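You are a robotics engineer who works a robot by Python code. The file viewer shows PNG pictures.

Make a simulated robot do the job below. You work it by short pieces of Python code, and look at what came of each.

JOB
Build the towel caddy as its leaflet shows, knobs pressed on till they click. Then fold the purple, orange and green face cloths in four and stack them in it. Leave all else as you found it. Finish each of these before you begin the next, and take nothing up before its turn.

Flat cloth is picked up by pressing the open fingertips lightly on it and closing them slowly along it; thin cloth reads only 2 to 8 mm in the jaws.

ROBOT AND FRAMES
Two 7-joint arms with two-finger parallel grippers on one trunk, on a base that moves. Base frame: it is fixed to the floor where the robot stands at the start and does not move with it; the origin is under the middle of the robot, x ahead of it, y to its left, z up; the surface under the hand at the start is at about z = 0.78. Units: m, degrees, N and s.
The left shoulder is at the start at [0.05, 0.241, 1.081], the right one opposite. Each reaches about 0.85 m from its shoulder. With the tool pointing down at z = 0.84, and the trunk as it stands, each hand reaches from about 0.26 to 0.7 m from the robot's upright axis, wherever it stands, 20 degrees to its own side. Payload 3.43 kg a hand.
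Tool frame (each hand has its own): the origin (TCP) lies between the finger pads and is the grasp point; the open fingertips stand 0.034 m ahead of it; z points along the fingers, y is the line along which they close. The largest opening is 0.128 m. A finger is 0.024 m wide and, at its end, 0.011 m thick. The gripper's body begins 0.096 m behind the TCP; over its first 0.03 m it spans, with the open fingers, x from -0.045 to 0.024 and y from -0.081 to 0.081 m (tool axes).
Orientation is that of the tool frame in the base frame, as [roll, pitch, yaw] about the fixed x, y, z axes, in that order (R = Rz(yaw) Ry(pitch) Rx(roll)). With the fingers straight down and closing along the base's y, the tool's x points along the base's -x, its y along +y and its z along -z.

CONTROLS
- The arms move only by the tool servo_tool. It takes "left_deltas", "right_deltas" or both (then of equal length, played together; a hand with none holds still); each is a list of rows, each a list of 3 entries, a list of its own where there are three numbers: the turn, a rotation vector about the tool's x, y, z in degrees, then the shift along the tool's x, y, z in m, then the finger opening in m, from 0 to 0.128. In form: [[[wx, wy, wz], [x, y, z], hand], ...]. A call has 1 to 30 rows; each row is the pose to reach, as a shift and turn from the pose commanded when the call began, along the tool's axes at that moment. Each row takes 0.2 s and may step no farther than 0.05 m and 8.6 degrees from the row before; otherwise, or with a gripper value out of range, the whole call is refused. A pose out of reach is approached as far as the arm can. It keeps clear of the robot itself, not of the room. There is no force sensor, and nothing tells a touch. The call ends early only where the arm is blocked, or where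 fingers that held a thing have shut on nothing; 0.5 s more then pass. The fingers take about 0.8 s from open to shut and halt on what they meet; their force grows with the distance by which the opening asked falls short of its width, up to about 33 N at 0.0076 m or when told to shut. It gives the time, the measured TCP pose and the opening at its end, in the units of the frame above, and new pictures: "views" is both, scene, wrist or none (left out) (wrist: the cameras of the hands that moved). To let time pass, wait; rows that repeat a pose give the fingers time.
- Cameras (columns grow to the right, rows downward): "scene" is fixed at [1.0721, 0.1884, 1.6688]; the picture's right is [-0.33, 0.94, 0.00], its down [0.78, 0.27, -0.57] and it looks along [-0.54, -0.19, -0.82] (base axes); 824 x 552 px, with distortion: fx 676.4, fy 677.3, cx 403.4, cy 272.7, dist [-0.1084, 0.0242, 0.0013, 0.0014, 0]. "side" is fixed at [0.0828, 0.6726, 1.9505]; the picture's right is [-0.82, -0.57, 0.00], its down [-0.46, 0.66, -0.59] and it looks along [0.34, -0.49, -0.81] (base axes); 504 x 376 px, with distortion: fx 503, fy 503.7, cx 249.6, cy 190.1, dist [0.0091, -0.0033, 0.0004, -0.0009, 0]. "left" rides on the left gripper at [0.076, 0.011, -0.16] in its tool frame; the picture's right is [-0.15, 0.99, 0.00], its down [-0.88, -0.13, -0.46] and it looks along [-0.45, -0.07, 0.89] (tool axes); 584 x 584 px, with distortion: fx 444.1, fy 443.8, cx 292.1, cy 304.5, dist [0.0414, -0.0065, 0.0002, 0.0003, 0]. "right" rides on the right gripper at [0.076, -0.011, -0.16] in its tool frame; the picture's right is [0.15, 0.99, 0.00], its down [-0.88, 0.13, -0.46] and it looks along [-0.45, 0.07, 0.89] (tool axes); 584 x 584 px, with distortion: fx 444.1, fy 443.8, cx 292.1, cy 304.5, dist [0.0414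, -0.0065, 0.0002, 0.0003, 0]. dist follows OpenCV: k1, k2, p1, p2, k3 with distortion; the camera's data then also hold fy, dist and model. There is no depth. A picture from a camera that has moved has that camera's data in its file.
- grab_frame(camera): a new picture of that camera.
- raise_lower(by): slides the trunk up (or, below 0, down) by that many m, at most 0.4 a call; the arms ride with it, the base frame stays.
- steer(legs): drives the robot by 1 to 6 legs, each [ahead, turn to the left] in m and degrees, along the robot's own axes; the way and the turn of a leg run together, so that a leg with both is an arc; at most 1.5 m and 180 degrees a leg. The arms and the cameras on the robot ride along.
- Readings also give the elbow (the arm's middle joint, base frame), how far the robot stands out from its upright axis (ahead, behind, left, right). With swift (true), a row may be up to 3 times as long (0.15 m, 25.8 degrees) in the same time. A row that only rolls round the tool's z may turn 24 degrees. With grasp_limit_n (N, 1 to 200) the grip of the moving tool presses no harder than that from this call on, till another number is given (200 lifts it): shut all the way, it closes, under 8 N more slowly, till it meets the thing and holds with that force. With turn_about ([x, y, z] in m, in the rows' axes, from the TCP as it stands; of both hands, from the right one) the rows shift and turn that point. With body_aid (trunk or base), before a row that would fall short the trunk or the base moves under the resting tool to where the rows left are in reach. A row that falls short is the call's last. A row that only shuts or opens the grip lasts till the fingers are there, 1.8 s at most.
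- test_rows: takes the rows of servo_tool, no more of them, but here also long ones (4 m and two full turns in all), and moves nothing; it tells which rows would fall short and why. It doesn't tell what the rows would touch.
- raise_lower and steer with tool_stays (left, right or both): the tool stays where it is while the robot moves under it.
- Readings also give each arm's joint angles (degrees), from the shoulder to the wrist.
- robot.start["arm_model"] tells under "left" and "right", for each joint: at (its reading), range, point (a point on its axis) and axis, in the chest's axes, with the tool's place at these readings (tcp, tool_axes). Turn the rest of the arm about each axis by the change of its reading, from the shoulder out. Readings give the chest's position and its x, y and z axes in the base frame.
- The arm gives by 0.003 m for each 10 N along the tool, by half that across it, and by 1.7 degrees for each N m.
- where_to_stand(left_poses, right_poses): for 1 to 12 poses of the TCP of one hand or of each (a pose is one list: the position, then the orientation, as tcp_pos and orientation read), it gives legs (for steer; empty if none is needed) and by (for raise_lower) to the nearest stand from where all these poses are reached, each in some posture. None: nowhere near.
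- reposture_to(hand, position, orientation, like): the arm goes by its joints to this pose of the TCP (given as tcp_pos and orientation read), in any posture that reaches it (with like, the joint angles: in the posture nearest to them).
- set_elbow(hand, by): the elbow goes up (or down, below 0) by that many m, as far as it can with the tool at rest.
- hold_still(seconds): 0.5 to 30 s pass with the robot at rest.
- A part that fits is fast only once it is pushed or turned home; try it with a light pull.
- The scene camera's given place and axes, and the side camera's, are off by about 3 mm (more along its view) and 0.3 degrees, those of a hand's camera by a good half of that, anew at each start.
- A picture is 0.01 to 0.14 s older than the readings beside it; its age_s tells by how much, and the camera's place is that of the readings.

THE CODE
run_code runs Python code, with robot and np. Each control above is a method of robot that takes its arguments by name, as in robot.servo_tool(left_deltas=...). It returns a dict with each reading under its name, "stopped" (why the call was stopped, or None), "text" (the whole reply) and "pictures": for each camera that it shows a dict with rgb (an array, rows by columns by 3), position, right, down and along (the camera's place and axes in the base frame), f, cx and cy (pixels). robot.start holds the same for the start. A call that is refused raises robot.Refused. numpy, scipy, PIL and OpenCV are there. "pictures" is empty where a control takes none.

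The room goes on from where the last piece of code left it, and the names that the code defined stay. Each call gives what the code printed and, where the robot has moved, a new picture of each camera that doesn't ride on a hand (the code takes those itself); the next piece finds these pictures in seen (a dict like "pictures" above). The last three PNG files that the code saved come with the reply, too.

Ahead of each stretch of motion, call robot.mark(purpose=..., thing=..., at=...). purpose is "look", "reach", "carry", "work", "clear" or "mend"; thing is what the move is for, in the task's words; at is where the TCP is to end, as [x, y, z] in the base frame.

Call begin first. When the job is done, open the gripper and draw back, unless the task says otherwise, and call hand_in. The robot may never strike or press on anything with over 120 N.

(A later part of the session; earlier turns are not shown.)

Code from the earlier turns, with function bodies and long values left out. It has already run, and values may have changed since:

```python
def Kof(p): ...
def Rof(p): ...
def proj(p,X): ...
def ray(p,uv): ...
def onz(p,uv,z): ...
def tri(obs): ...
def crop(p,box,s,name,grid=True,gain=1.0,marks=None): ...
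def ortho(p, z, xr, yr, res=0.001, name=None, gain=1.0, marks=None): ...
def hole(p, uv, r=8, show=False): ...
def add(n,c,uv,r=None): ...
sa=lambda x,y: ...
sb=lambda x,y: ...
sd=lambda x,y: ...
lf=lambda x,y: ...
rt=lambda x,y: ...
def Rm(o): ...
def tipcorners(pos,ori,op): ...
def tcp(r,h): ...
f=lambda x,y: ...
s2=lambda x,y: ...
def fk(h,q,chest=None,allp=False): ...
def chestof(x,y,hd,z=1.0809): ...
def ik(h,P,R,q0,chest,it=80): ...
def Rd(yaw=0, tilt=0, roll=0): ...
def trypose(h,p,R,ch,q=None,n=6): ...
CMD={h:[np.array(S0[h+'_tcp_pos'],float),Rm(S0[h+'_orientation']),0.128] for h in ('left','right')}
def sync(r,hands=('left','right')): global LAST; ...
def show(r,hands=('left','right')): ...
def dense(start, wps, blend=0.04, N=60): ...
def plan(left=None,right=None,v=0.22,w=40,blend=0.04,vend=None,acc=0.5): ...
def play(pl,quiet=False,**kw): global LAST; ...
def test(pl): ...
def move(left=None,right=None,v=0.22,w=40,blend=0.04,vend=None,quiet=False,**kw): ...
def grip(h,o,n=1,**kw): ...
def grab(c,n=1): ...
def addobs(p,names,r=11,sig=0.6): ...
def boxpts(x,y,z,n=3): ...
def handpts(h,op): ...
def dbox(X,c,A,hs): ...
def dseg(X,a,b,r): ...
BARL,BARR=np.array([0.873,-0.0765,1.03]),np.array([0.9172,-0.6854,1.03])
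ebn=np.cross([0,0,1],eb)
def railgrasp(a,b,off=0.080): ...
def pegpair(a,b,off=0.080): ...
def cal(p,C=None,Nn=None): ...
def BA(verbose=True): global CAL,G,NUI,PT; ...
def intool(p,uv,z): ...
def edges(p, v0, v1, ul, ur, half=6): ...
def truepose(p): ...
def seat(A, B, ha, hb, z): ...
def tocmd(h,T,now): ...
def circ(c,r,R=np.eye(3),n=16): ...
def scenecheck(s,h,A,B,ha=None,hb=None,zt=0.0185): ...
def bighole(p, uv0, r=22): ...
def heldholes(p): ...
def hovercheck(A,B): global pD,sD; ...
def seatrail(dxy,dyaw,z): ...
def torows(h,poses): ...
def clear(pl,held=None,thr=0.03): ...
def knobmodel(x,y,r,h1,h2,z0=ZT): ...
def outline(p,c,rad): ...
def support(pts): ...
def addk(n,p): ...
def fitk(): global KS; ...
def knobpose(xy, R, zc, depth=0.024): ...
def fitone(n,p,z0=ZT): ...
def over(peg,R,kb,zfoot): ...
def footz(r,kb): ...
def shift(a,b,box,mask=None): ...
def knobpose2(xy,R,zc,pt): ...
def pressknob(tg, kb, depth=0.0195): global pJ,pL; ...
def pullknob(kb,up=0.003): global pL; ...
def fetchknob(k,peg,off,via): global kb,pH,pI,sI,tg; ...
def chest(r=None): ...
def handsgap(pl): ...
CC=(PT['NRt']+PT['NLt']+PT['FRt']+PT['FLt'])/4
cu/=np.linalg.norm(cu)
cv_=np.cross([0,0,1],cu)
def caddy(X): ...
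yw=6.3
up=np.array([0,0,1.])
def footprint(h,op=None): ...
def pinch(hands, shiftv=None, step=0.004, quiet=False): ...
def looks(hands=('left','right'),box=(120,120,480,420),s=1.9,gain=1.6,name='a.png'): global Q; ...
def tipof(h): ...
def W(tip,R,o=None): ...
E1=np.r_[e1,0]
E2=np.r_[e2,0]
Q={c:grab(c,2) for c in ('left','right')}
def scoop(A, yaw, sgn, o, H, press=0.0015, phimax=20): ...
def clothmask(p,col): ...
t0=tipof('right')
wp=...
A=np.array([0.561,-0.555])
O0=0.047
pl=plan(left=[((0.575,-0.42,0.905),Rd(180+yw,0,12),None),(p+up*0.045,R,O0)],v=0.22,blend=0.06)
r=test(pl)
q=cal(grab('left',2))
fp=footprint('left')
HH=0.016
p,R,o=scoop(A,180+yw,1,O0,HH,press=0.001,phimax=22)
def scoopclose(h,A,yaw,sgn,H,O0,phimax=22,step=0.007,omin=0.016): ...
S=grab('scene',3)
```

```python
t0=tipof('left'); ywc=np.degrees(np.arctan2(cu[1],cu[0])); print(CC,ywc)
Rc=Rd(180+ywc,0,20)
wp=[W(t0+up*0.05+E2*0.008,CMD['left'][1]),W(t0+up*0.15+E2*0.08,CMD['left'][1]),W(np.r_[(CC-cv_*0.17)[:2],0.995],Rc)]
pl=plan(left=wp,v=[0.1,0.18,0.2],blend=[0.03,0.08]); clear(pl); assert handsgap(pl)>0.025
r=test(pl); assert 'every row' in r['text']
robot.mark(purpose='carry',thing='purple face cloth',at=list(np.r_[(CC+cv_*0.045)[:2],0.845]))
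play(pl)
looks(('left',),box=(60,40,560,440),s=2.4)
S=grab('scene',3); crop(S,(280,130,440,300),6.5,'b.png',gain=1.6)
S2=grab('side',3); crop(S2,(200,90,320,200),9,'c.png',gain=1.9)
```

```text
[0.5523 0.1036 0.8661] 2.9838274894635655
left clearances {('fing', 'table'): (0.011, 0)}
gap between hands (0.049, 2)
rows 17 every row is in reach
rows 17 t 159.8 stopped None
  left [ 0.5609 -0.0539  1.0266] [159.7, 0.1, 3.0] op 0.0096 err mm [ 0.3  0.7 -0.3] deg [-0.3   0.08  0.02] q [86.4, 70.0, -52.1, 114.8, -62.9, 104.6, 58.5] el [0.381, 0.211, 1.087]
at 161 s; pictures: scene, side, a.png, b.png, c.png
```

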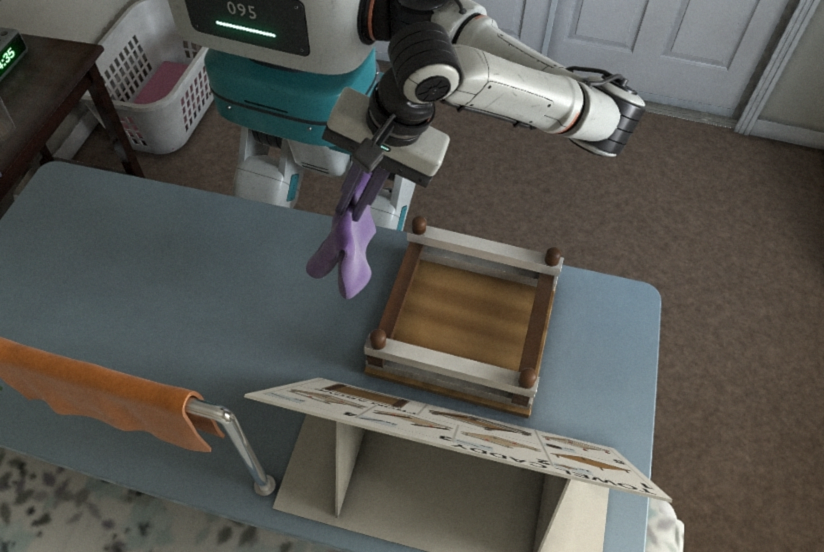

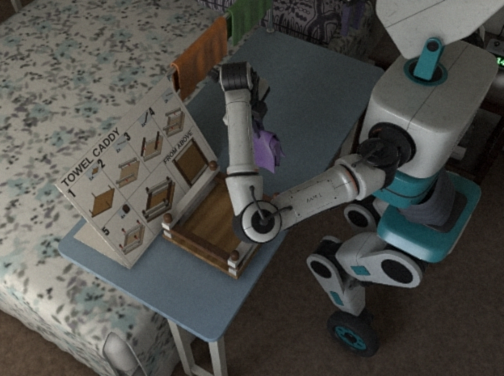

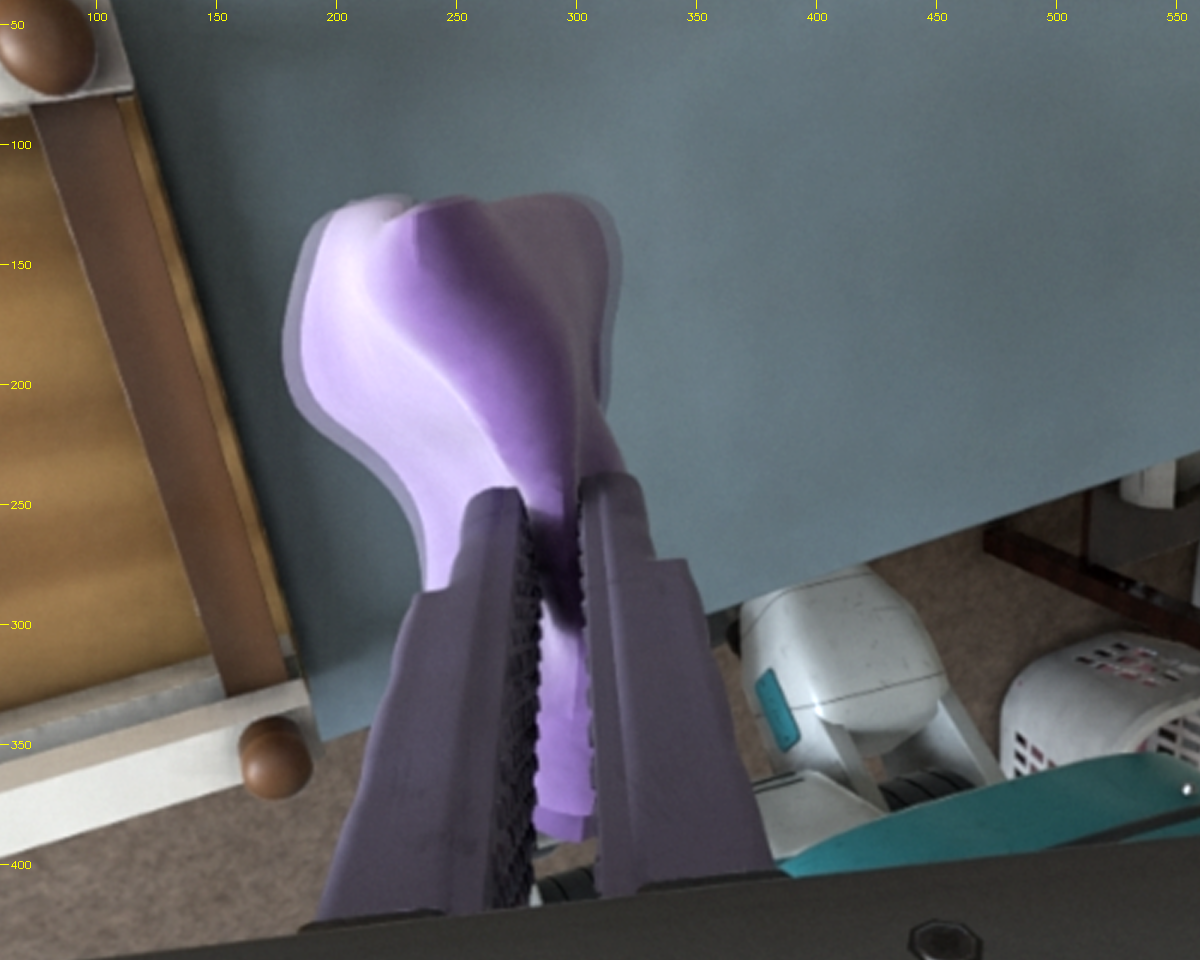

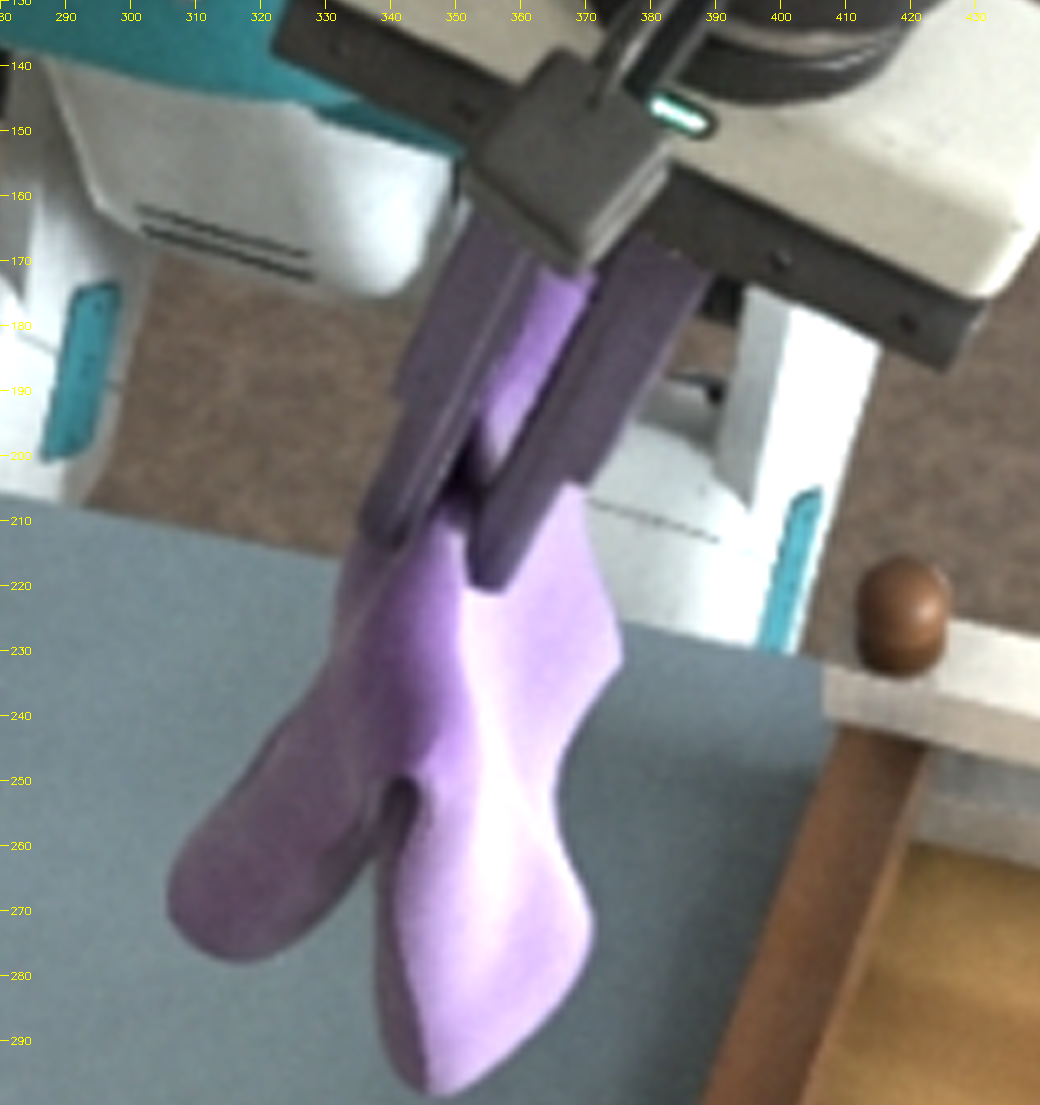

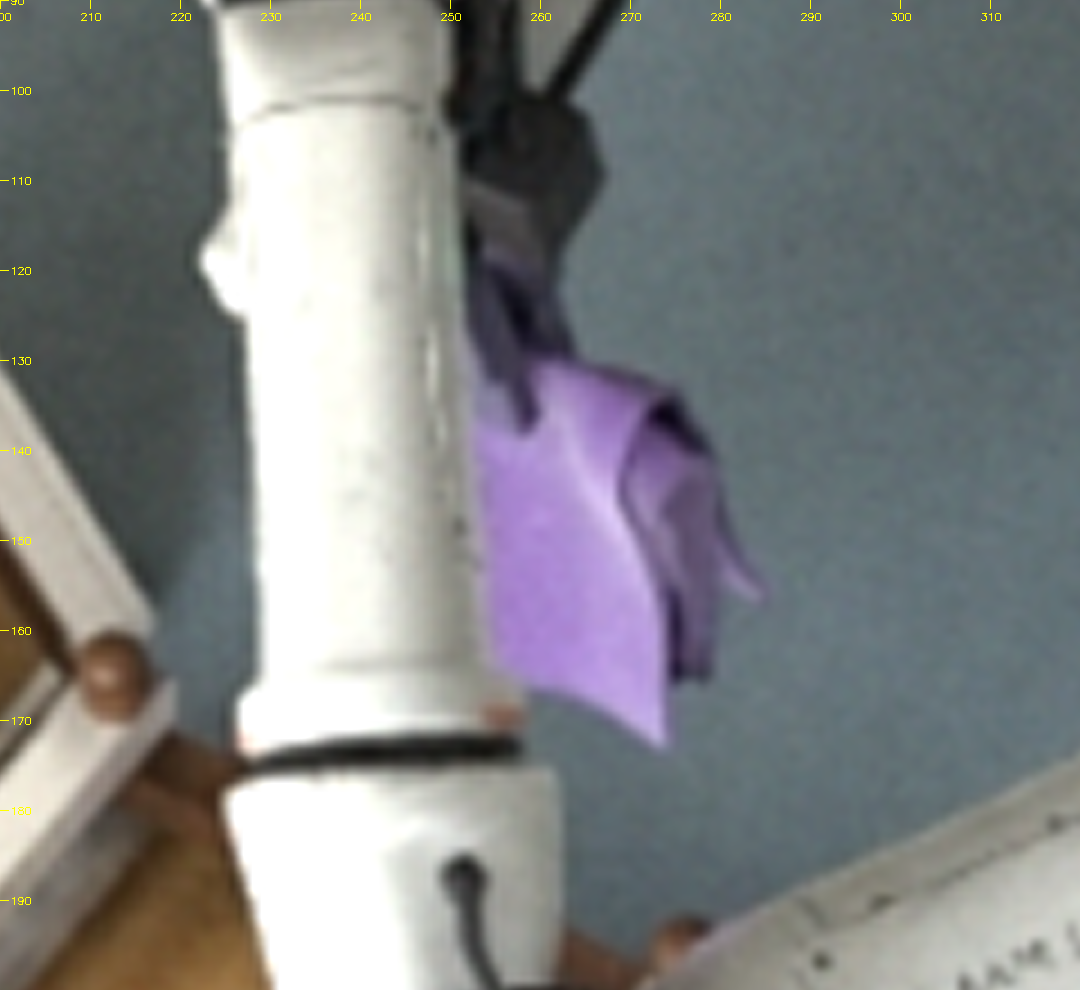

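```python
print(tri([(cal(S),(376,231)),(cal(S2),(273.8,173))]),tipof('left'))
def CP(s,z,a=0.0): return np.r_[(CC+cv_*s+cu*a)[:2],z]
def laypath(zfloor,a=0.0,send=0.036):
    return [W(CP(-0.14,0.94,a),Rd(180+ywc,0,22)),W(CP(-0.085,0.90,a),Rd(180+ywc,0,24)),W(CP(-0.025,0.882,a),Rd(180+ywc,0,24)),W(CP(0.02,max(0.862,zfloor+0.045),a),Rd(180+ywc,0,20)),W(CP(send,zfloor+0.022,a),Rd(180+ywc,0,16))]
pl=plan(left=laypath(0.7955),v=[0.12,0.1,0.08,0.07,0.06],blend=0.03); clear(pl)
r=test(pl); assert 'every row' in r['text']
play(pl)
looks(('left',),box=(60,20,584,440),s=2.4)
S=grab('scene',3); crop(S,(360,220,570,420),5.5,'b.png',gain=1.6)
```

```text
(array([ 0.4991, -0.0553,  0.8816]), [0.0006, 0.0006]) [ 0.5612 -0.0662  0.995 ]
left clearances {}
rows 18 every row is in reach
rows 18 t 164.7 stopped None
  left [0.5502 0.1492 0.8502] [164.2, -0.2, 3.0] op 0.0096 err mm [0.3 0.3 0. ] deg [ 0.21 -0.19  0.02] q [60.5, 97.0, -64.4, 103.1, -71.9, 82.4, 10.1] el [0.248, 0.24, 1.1]
at 165 s; pictures: scene, side, a.png, b.png
```

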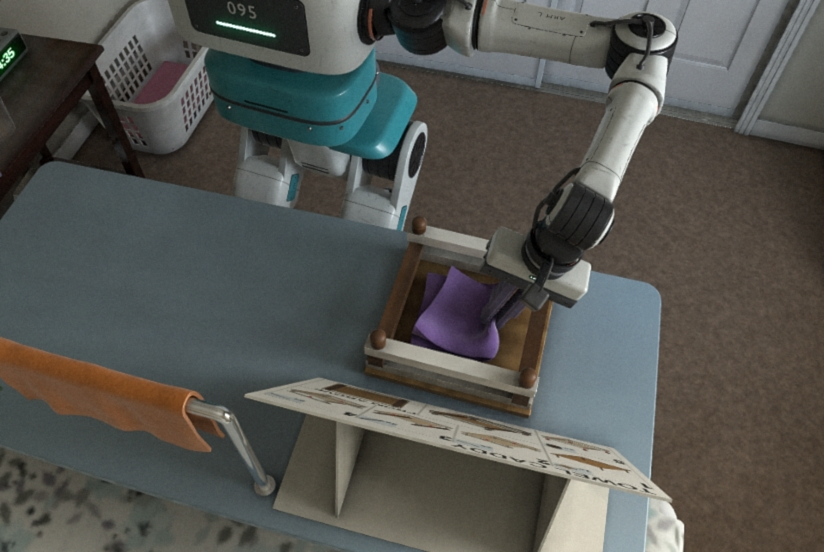

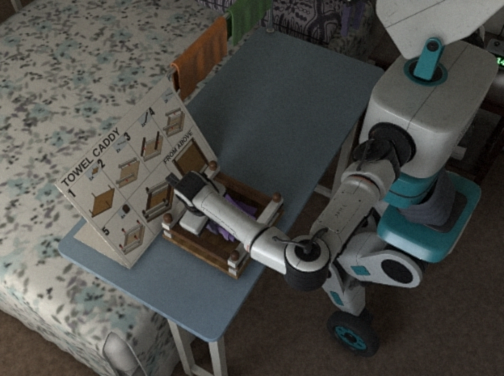

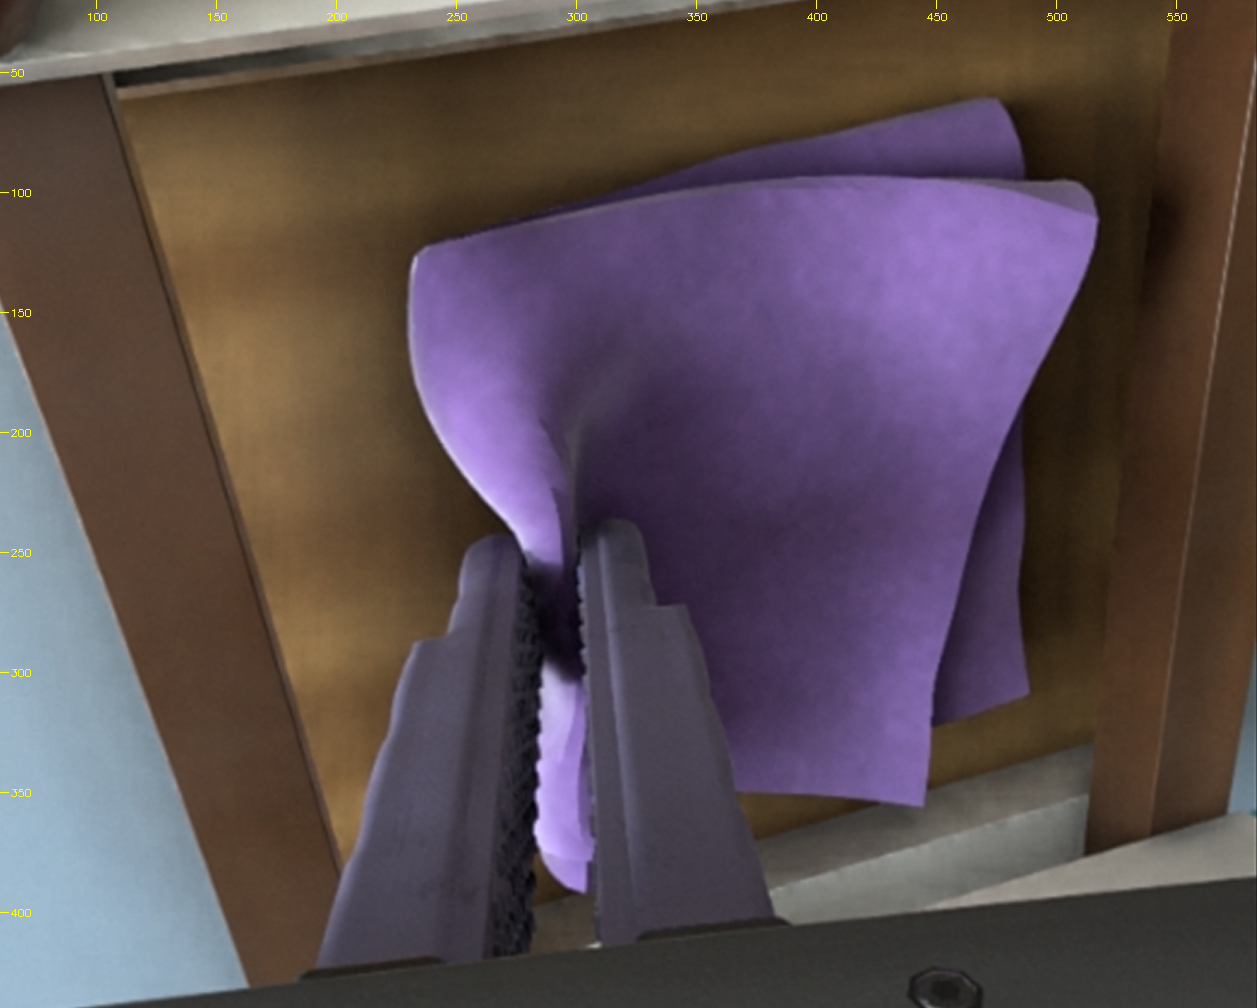

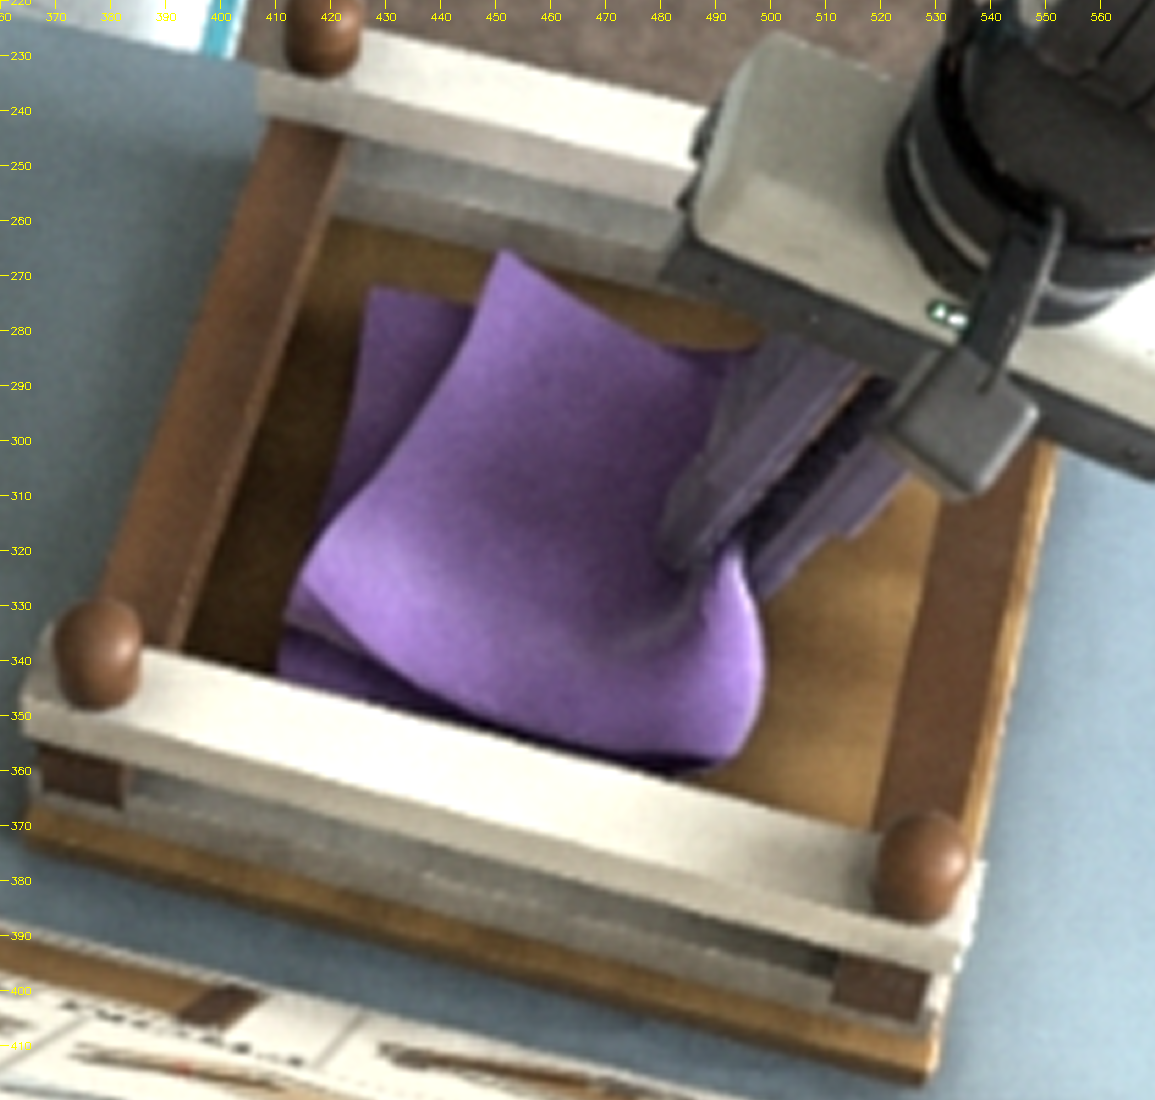

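```python
def letgo():
    t0=tipof('left'); R=CMD['left'][1]
    wp=[W(t0+up*0.002,R,0.024),W(t0+up*0.02+cv_*0.002,Rd(180+ywc,0,10),0.036),W(t0+up*0.085-cv_*0.02,Rd(180+ywc,0,0),0.04)]
    pl=plan(left=wp,v=[0.05,0.08,0.15],blend=0.01); clear(pl); play(pl)
robot.mark(purpose='clear',thing='purple face cloth',at=list(CMD['left'][0]+up*0.085))
letgo()
looks(('left',),box=(60,20,584,440),s=2.4)
S=grab('scene',3); crop(S,(360,220,570,420),5.5,'b.png',gain=1.6)
```

```text
left clearances {('fing', 'caddy'): (0.016, 1)}
rows 5 t 166.1 stopped None
  left [0.5518 0.1202 0.9372] [-179.9, -0.1, 3.2] op 0.0402 err mm [0.3 0.6 0.7] deg [ 0.11 -0.09  0.22] q [71.3, 88.0, -53.1, 113.4, -83.4, 106.9, 31.3] el [0.29, 0.237, 1.084]
at 166 s; pictures: scene, side, a.png, b.png
```

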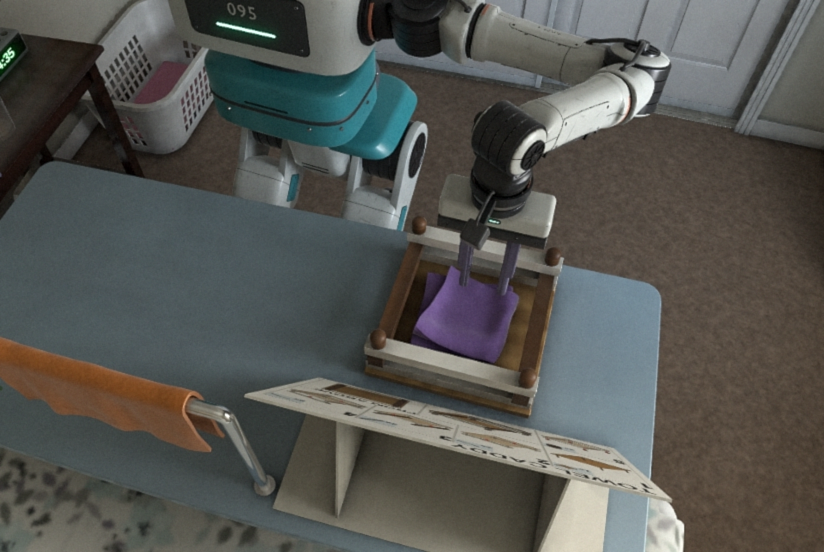

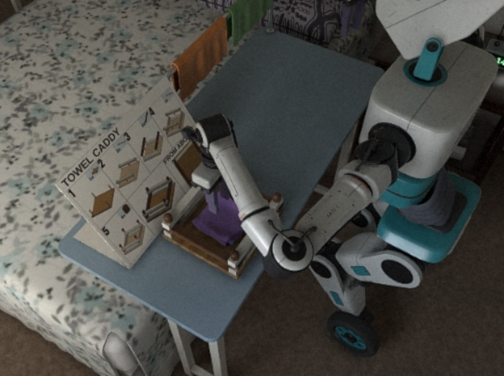

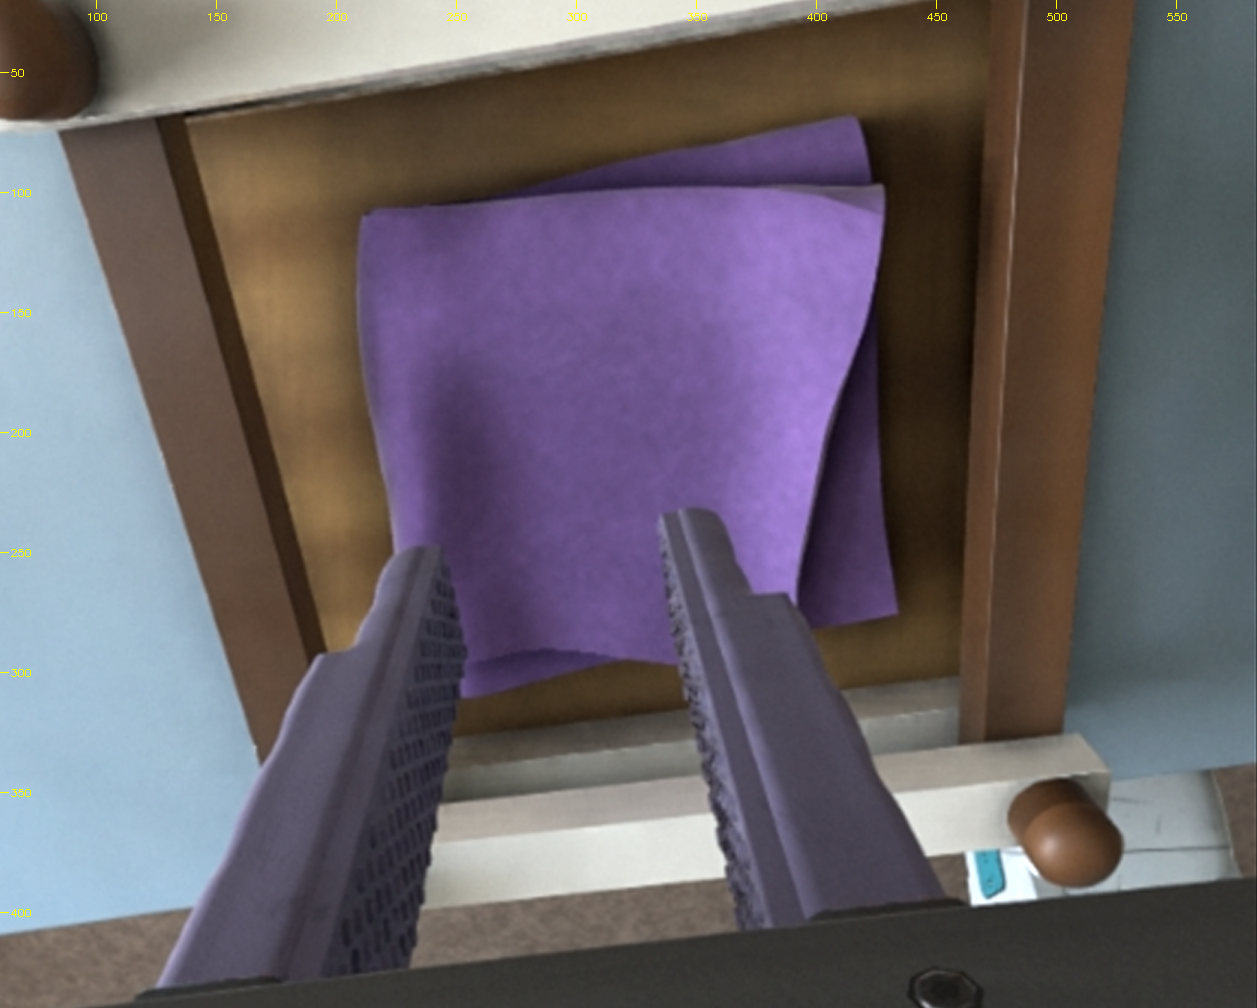

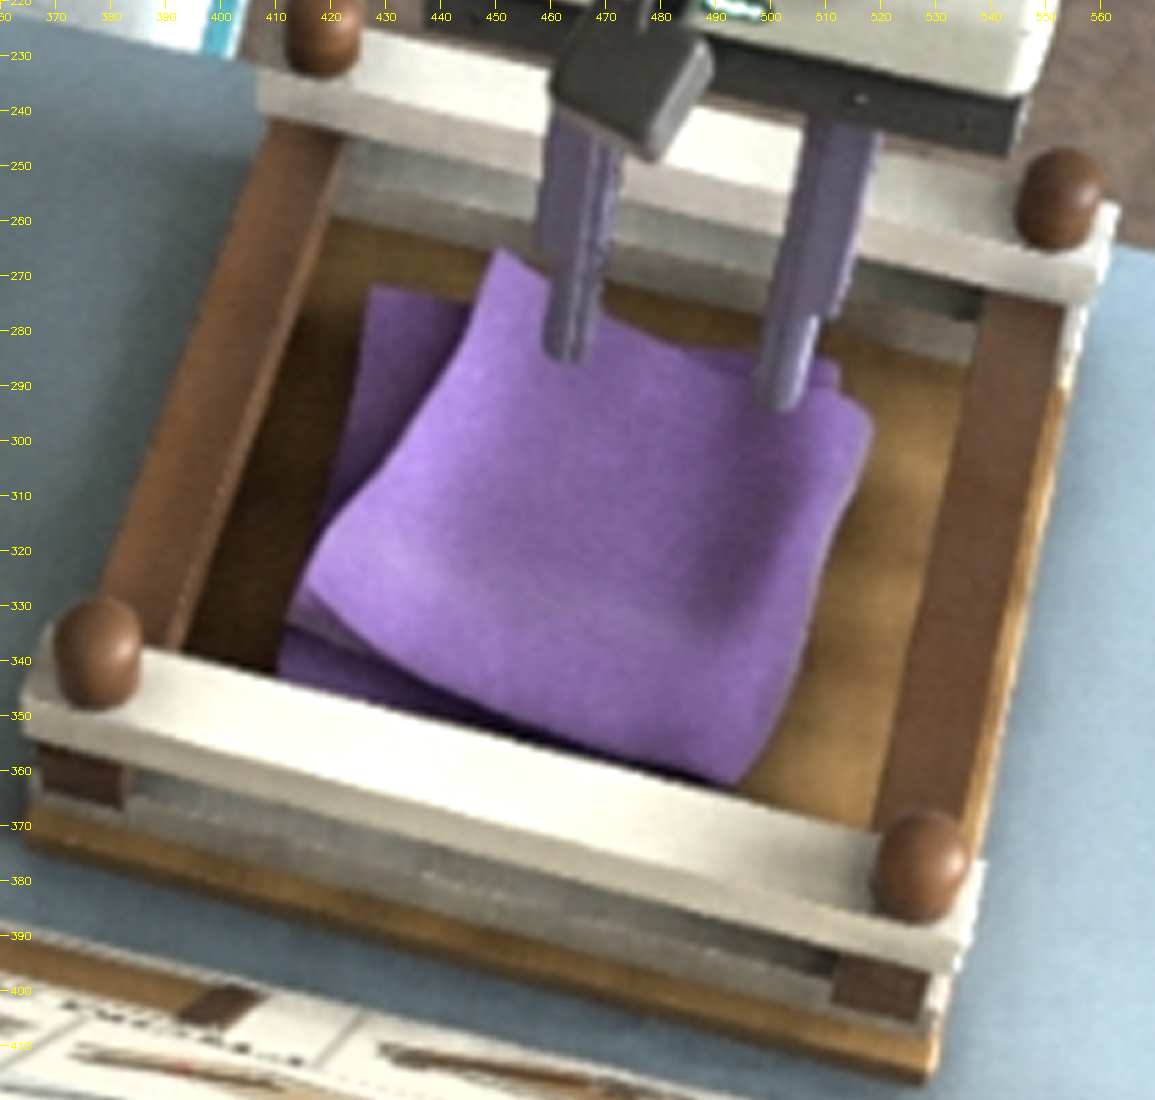

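```python
q=cal(Q['left']); s=cal(S)
hq=lambda x,y:(60+x/2.4,20+y/2.4); hs=lambda x,y:(360+x/5.5,220+y/5.5)
def loc(X): return np.round([(X-CC)@cu,(X-CC)@cv_,X[2]-0.7955],3)
X,e=tri([(q,hq(897,612)),(s,hs(371,288))]); print('lower near right',loc(X),e)
X,e=tri([(q,hq(858,118)),(s,hs(278,672))]); print('lower far right',loc(X),e)
X,e=tri([(q,hq(882,186)),(s,hs(290,615))]); print('upper far right',loc(X),e)
X,e=tri([(q,hq(367,211)),(s,hs(735,782))]); print('far spine',loc(X),e)
for z in (0.812,0.818): print('top near right',loc(onz(s,hs(500,250),z)),'near spine outer',loc(onz(s,hs(868,420),z)),'inner',loc(onz(s,hs(835,365),z-0.004)))
ortho(q,0.812,(0.44,0.67),(-0.02,0.23),0.0003,'a.png',gain=1.6)
ortho(s,0.812,(0.44,0.67),(-0.02,0.23),0.0003,'b.png',gain=1.6)
```

```text
lower near right [-0.057 -0.074  0.018] [0.0003, 0.0003]
lower far right [ 0.07  -0.064  0.023] [0.0007, 0.0007]
upper far right [ 0.056 -0.066  0.03 ] [0.0008, 0.0008]
far spine [0.067 0.054 0.02 ] [0.0015, 0.0015]
top near right [-0.08  -0.043  0.017] near spine outer [-0.053  0.067  0.016] inner [-0.071  0.055  0.013]
top near right [-0.076 -0.042  0.023] near spine outer [-0.049  0.067  0.022] inner [-0.067  0.055  0.019]
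at 166 s; pictures: a.png, b.png
```

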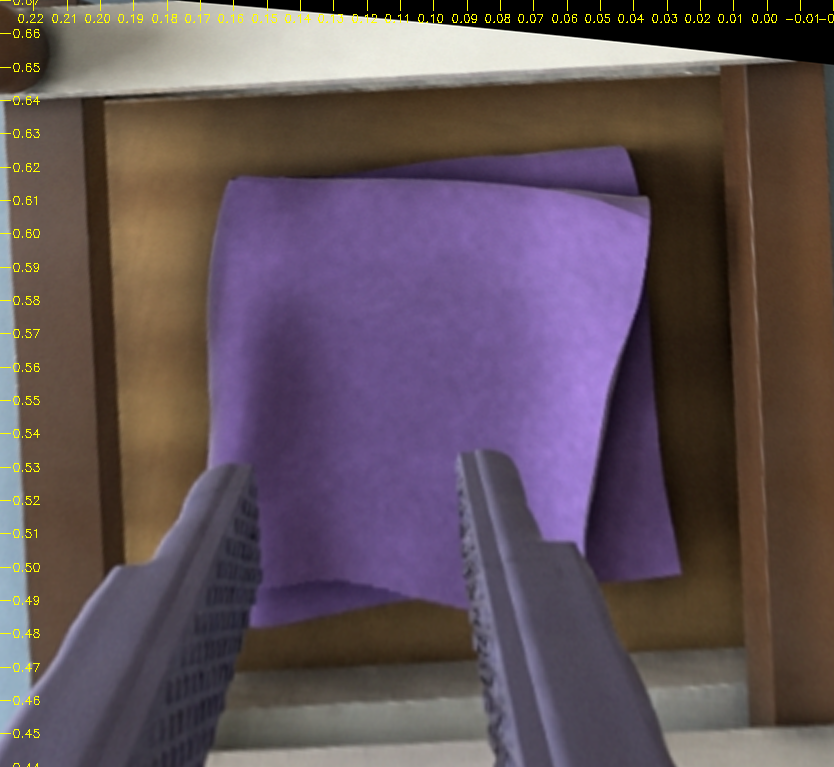

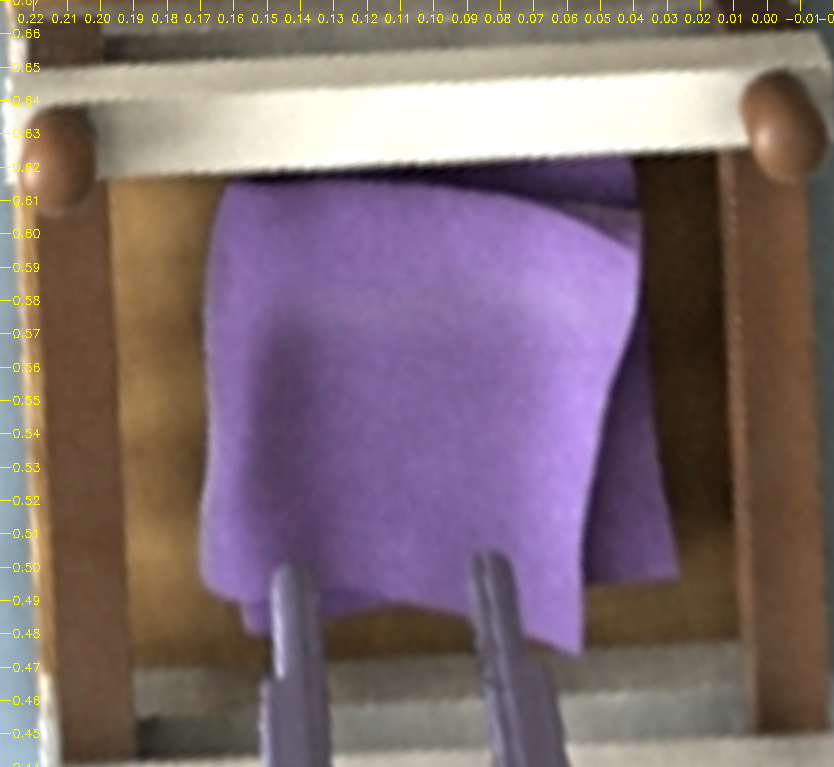

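```python
R0=Rd(180+ywc)
zc=0.7955+0.0150
robot.mark(purpose='work',thing='purple face cloth',at=list(CP(-0.04,zc+0.034,-0.04)))
wp=[W(CP(-0.012,zc+0.025,-0.05),R0,0.013),W(CP(-0.012,zc,-0.052),R0),W(CP(-0.038,zc,-0.038),R0),W(CP(-0.04,zc+0.03,-0.036),R0),W(CP(-0.05,0.92,-0.01),R0,0.04)]
pl=plan(left=wp,v=[0.15,0.05,0.04,0.08,0.18],blend=[0.012,0,0,0.012]); clear(pl); play(pl)
looks(('left',),box=(60,20,584,440),s=2.4)
S=grab('scene',3); crop(S,(360,220,570,420),5.5,'b.png',gain=1.6)
```

```text
left clearances {('fing', 'table'): (0.029, 6), ('fing', 'caddy'): (0.026, 5)}
rows 15 t 169.5 stopped None
  left [0.5453 0.0535 0.9545] [179.8, -0.2, 3.2] op 0.0399 err mm [0.4 0.4 0.5] deg [-0.19 -0.21  0.22] q [76.7, 80.6, -53.5, 120.4, -79.6, 110.9, 46.2] el [0.3281, 0.23, 1.079]
at 169 s; pictures: scene, side, a.png, b.png
```

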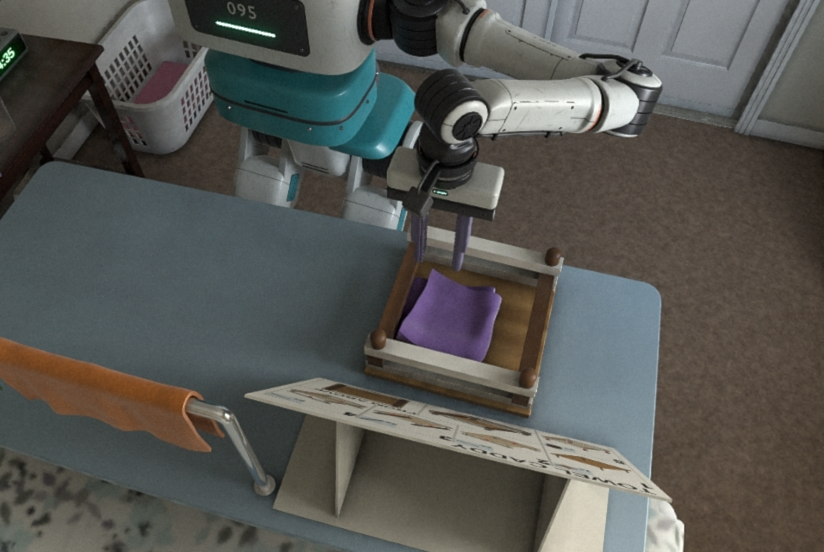

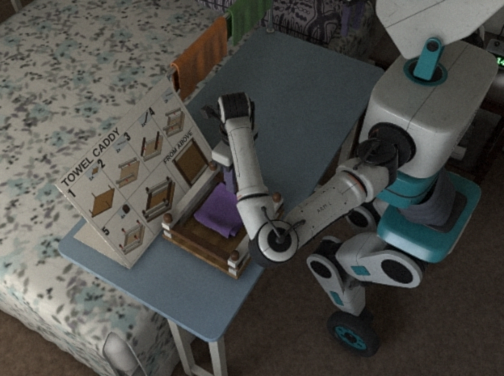

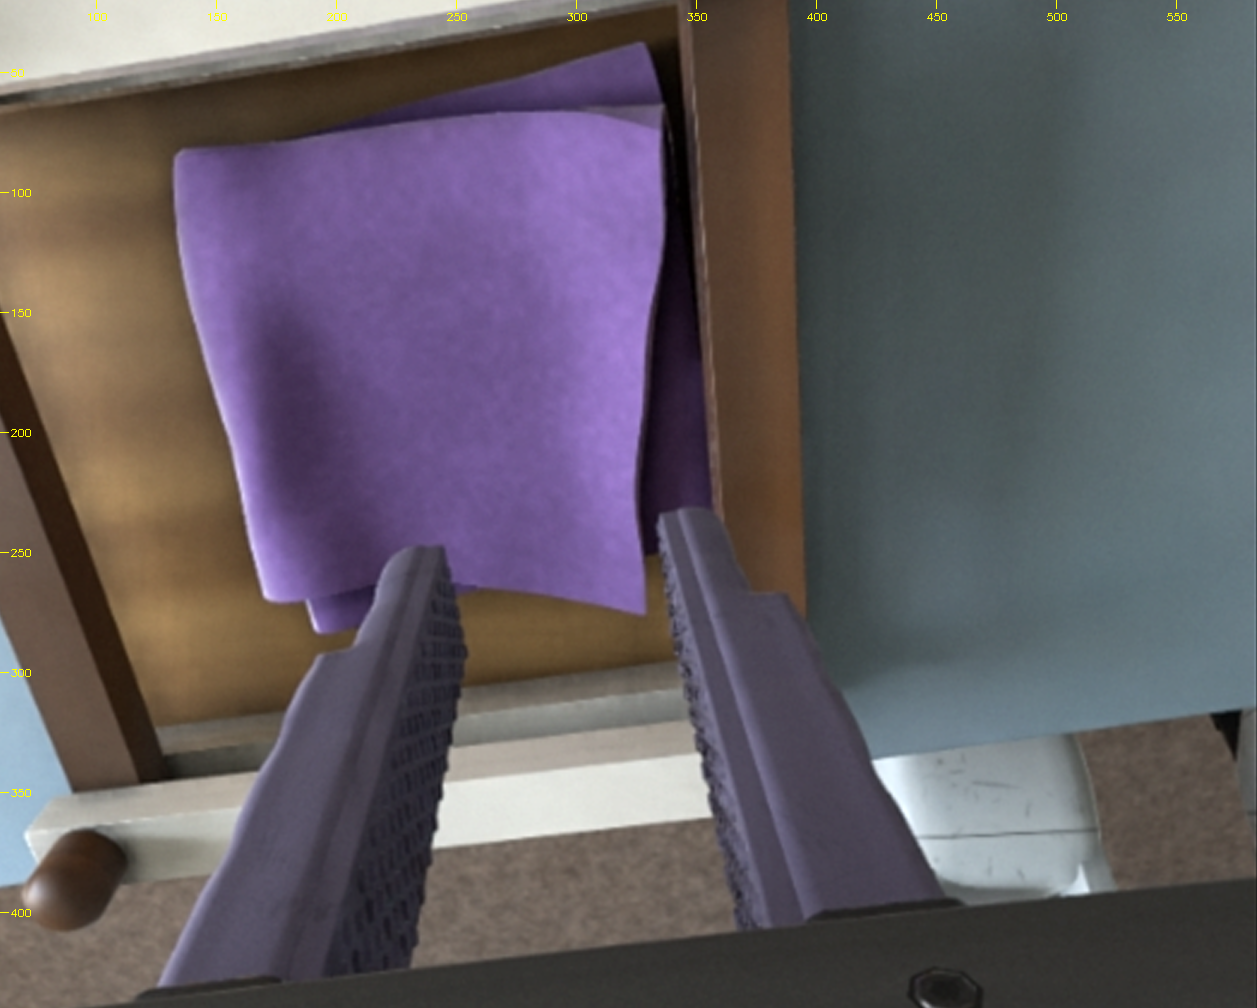

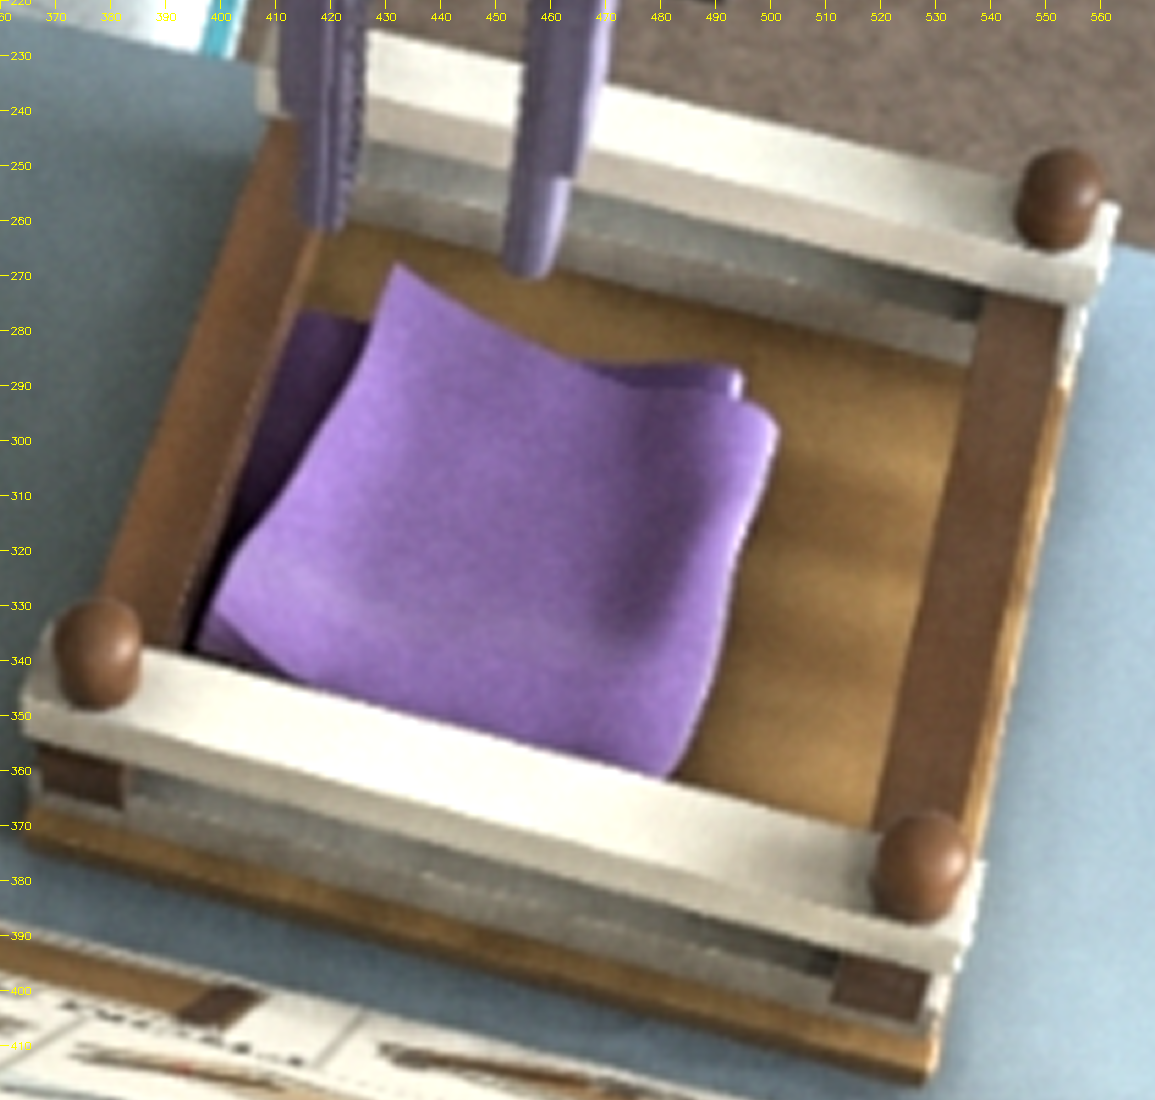

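```python
robot.mark(purpose='mend',thing='purple face cloth',at=list(CP(0.0,zc+0.034,0.0)))
zc=0.7955+0.0148
wp=[W(CP(-0.028,zc+0.03,0.0),R0,0.03),W(CP(-0.028,zc,0.0),R0),W(CP(0.0,zc,-0.011),R0),W(CP(0.0,zc+0.035,-0.011),R0),W(CP(-0.03,0.925,0.01),R0,0.04)]
pl=plan(left=wp,v=[0.18,0.05,0.04,0.1,0.18],blend=[0.012,0,0,0.012]); clear(pl); play(pl)
looks(('left',),box=(60,20,584,440),s=2.4)
S=grab('scene',4); ortho(cal(Q['left']),0.812,(0.44,0.67),(-0.02,0.23),0.0003,'b.png',gain=1.6)
S2=grab('side',6); s=cal(S); si=cal(S2)
print('near flap left corner',tri([(s,(223.8,436)),(si,(182,101))]))
print('far flap left corner',tri([(s,(210.5,450)),(si,(175.5,92))]))
for x in (0.886,0.89,0.894):
    d=ray(s,(210.5,450))[0]; print('far corner if x',x,s['position']+d*(x-s['position'][0])/d[0])
def onbar(p,uv,off=0.0):
    d=ray(p,uv)[0]; c=BARL+ebn*off; return p['position']+d*((c-p['position'])@ebn)/(d@ebn)
print(ebn)
for n,uv,off in [('or near low right',(226.3,54),-0.012),('or top right',(222,16),0),('gr top left',(227.5,8.8),0),('gr near low left',(233,46),-0.012),('gr far low',(231,35.5),0.012),('gr near low right',(270,7.5),-0.012),('or top left',(172.5,62.5),0)]: print(n,onbar(si,uv,off))
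print('bar',onbar(s,(210,411)),onbar(si,(172,69.5)),onbar(si,(227,15.5)))
```

```text
left clearances {('fing', 'table'): (0.029, 6)}
rows 16 t 173.3 stopped None
  left [0.5647 0.0748 0.9594] [179.9, 0.3, 3.2] op 0.0408 err mm [0.8 0.7 0.4] deg [-0.12  0.29  0.22] q [73.8, 78.6, -49.7, 114.0, -82.4, 113.7, 41.1] el [0.337, 0.227, 1.073]
near flap left corner (array([ 0.8618, -0.1136,  0.901 ]), [0.0011, 0.0011])
far flap left corner (array([ 0.8868, -0.1149,  0.9205]), [0.0032, 0.0032])
far corner if x 0.886 [ 0.886  -0.1151  0.912 ]
far corner if x 0.89 [ 0.89   -0.1085  0.9284]
far corner if x 0.894 [ 0.894  -0.1019  0.9449]
[ 0.9974  0.0724 -0.    ]
or near low right [ 0.8819 -0.365   0.899 ]
or top right [ 0.8941 -0.3675  1.0332]
gr top left [ 0.8964 -0.3992  1.0393]
gr near low left [ 0.8849 -0.4063  0.9025]
gr far low [ 0.9108 -0.4318  0.9165]
gr near low right [ 0.9029 -0.6544  0.9002]
or top left [ 0.8757 -0.1137  1.0386]
bar [ 0.8742 -0.0934  1.0166] [ 0.8752 -0.1072  1.0188] [ 0.8961 -0.3951  1.0184]
at 173 s; pictures: scene, side, a.png, b.png
```

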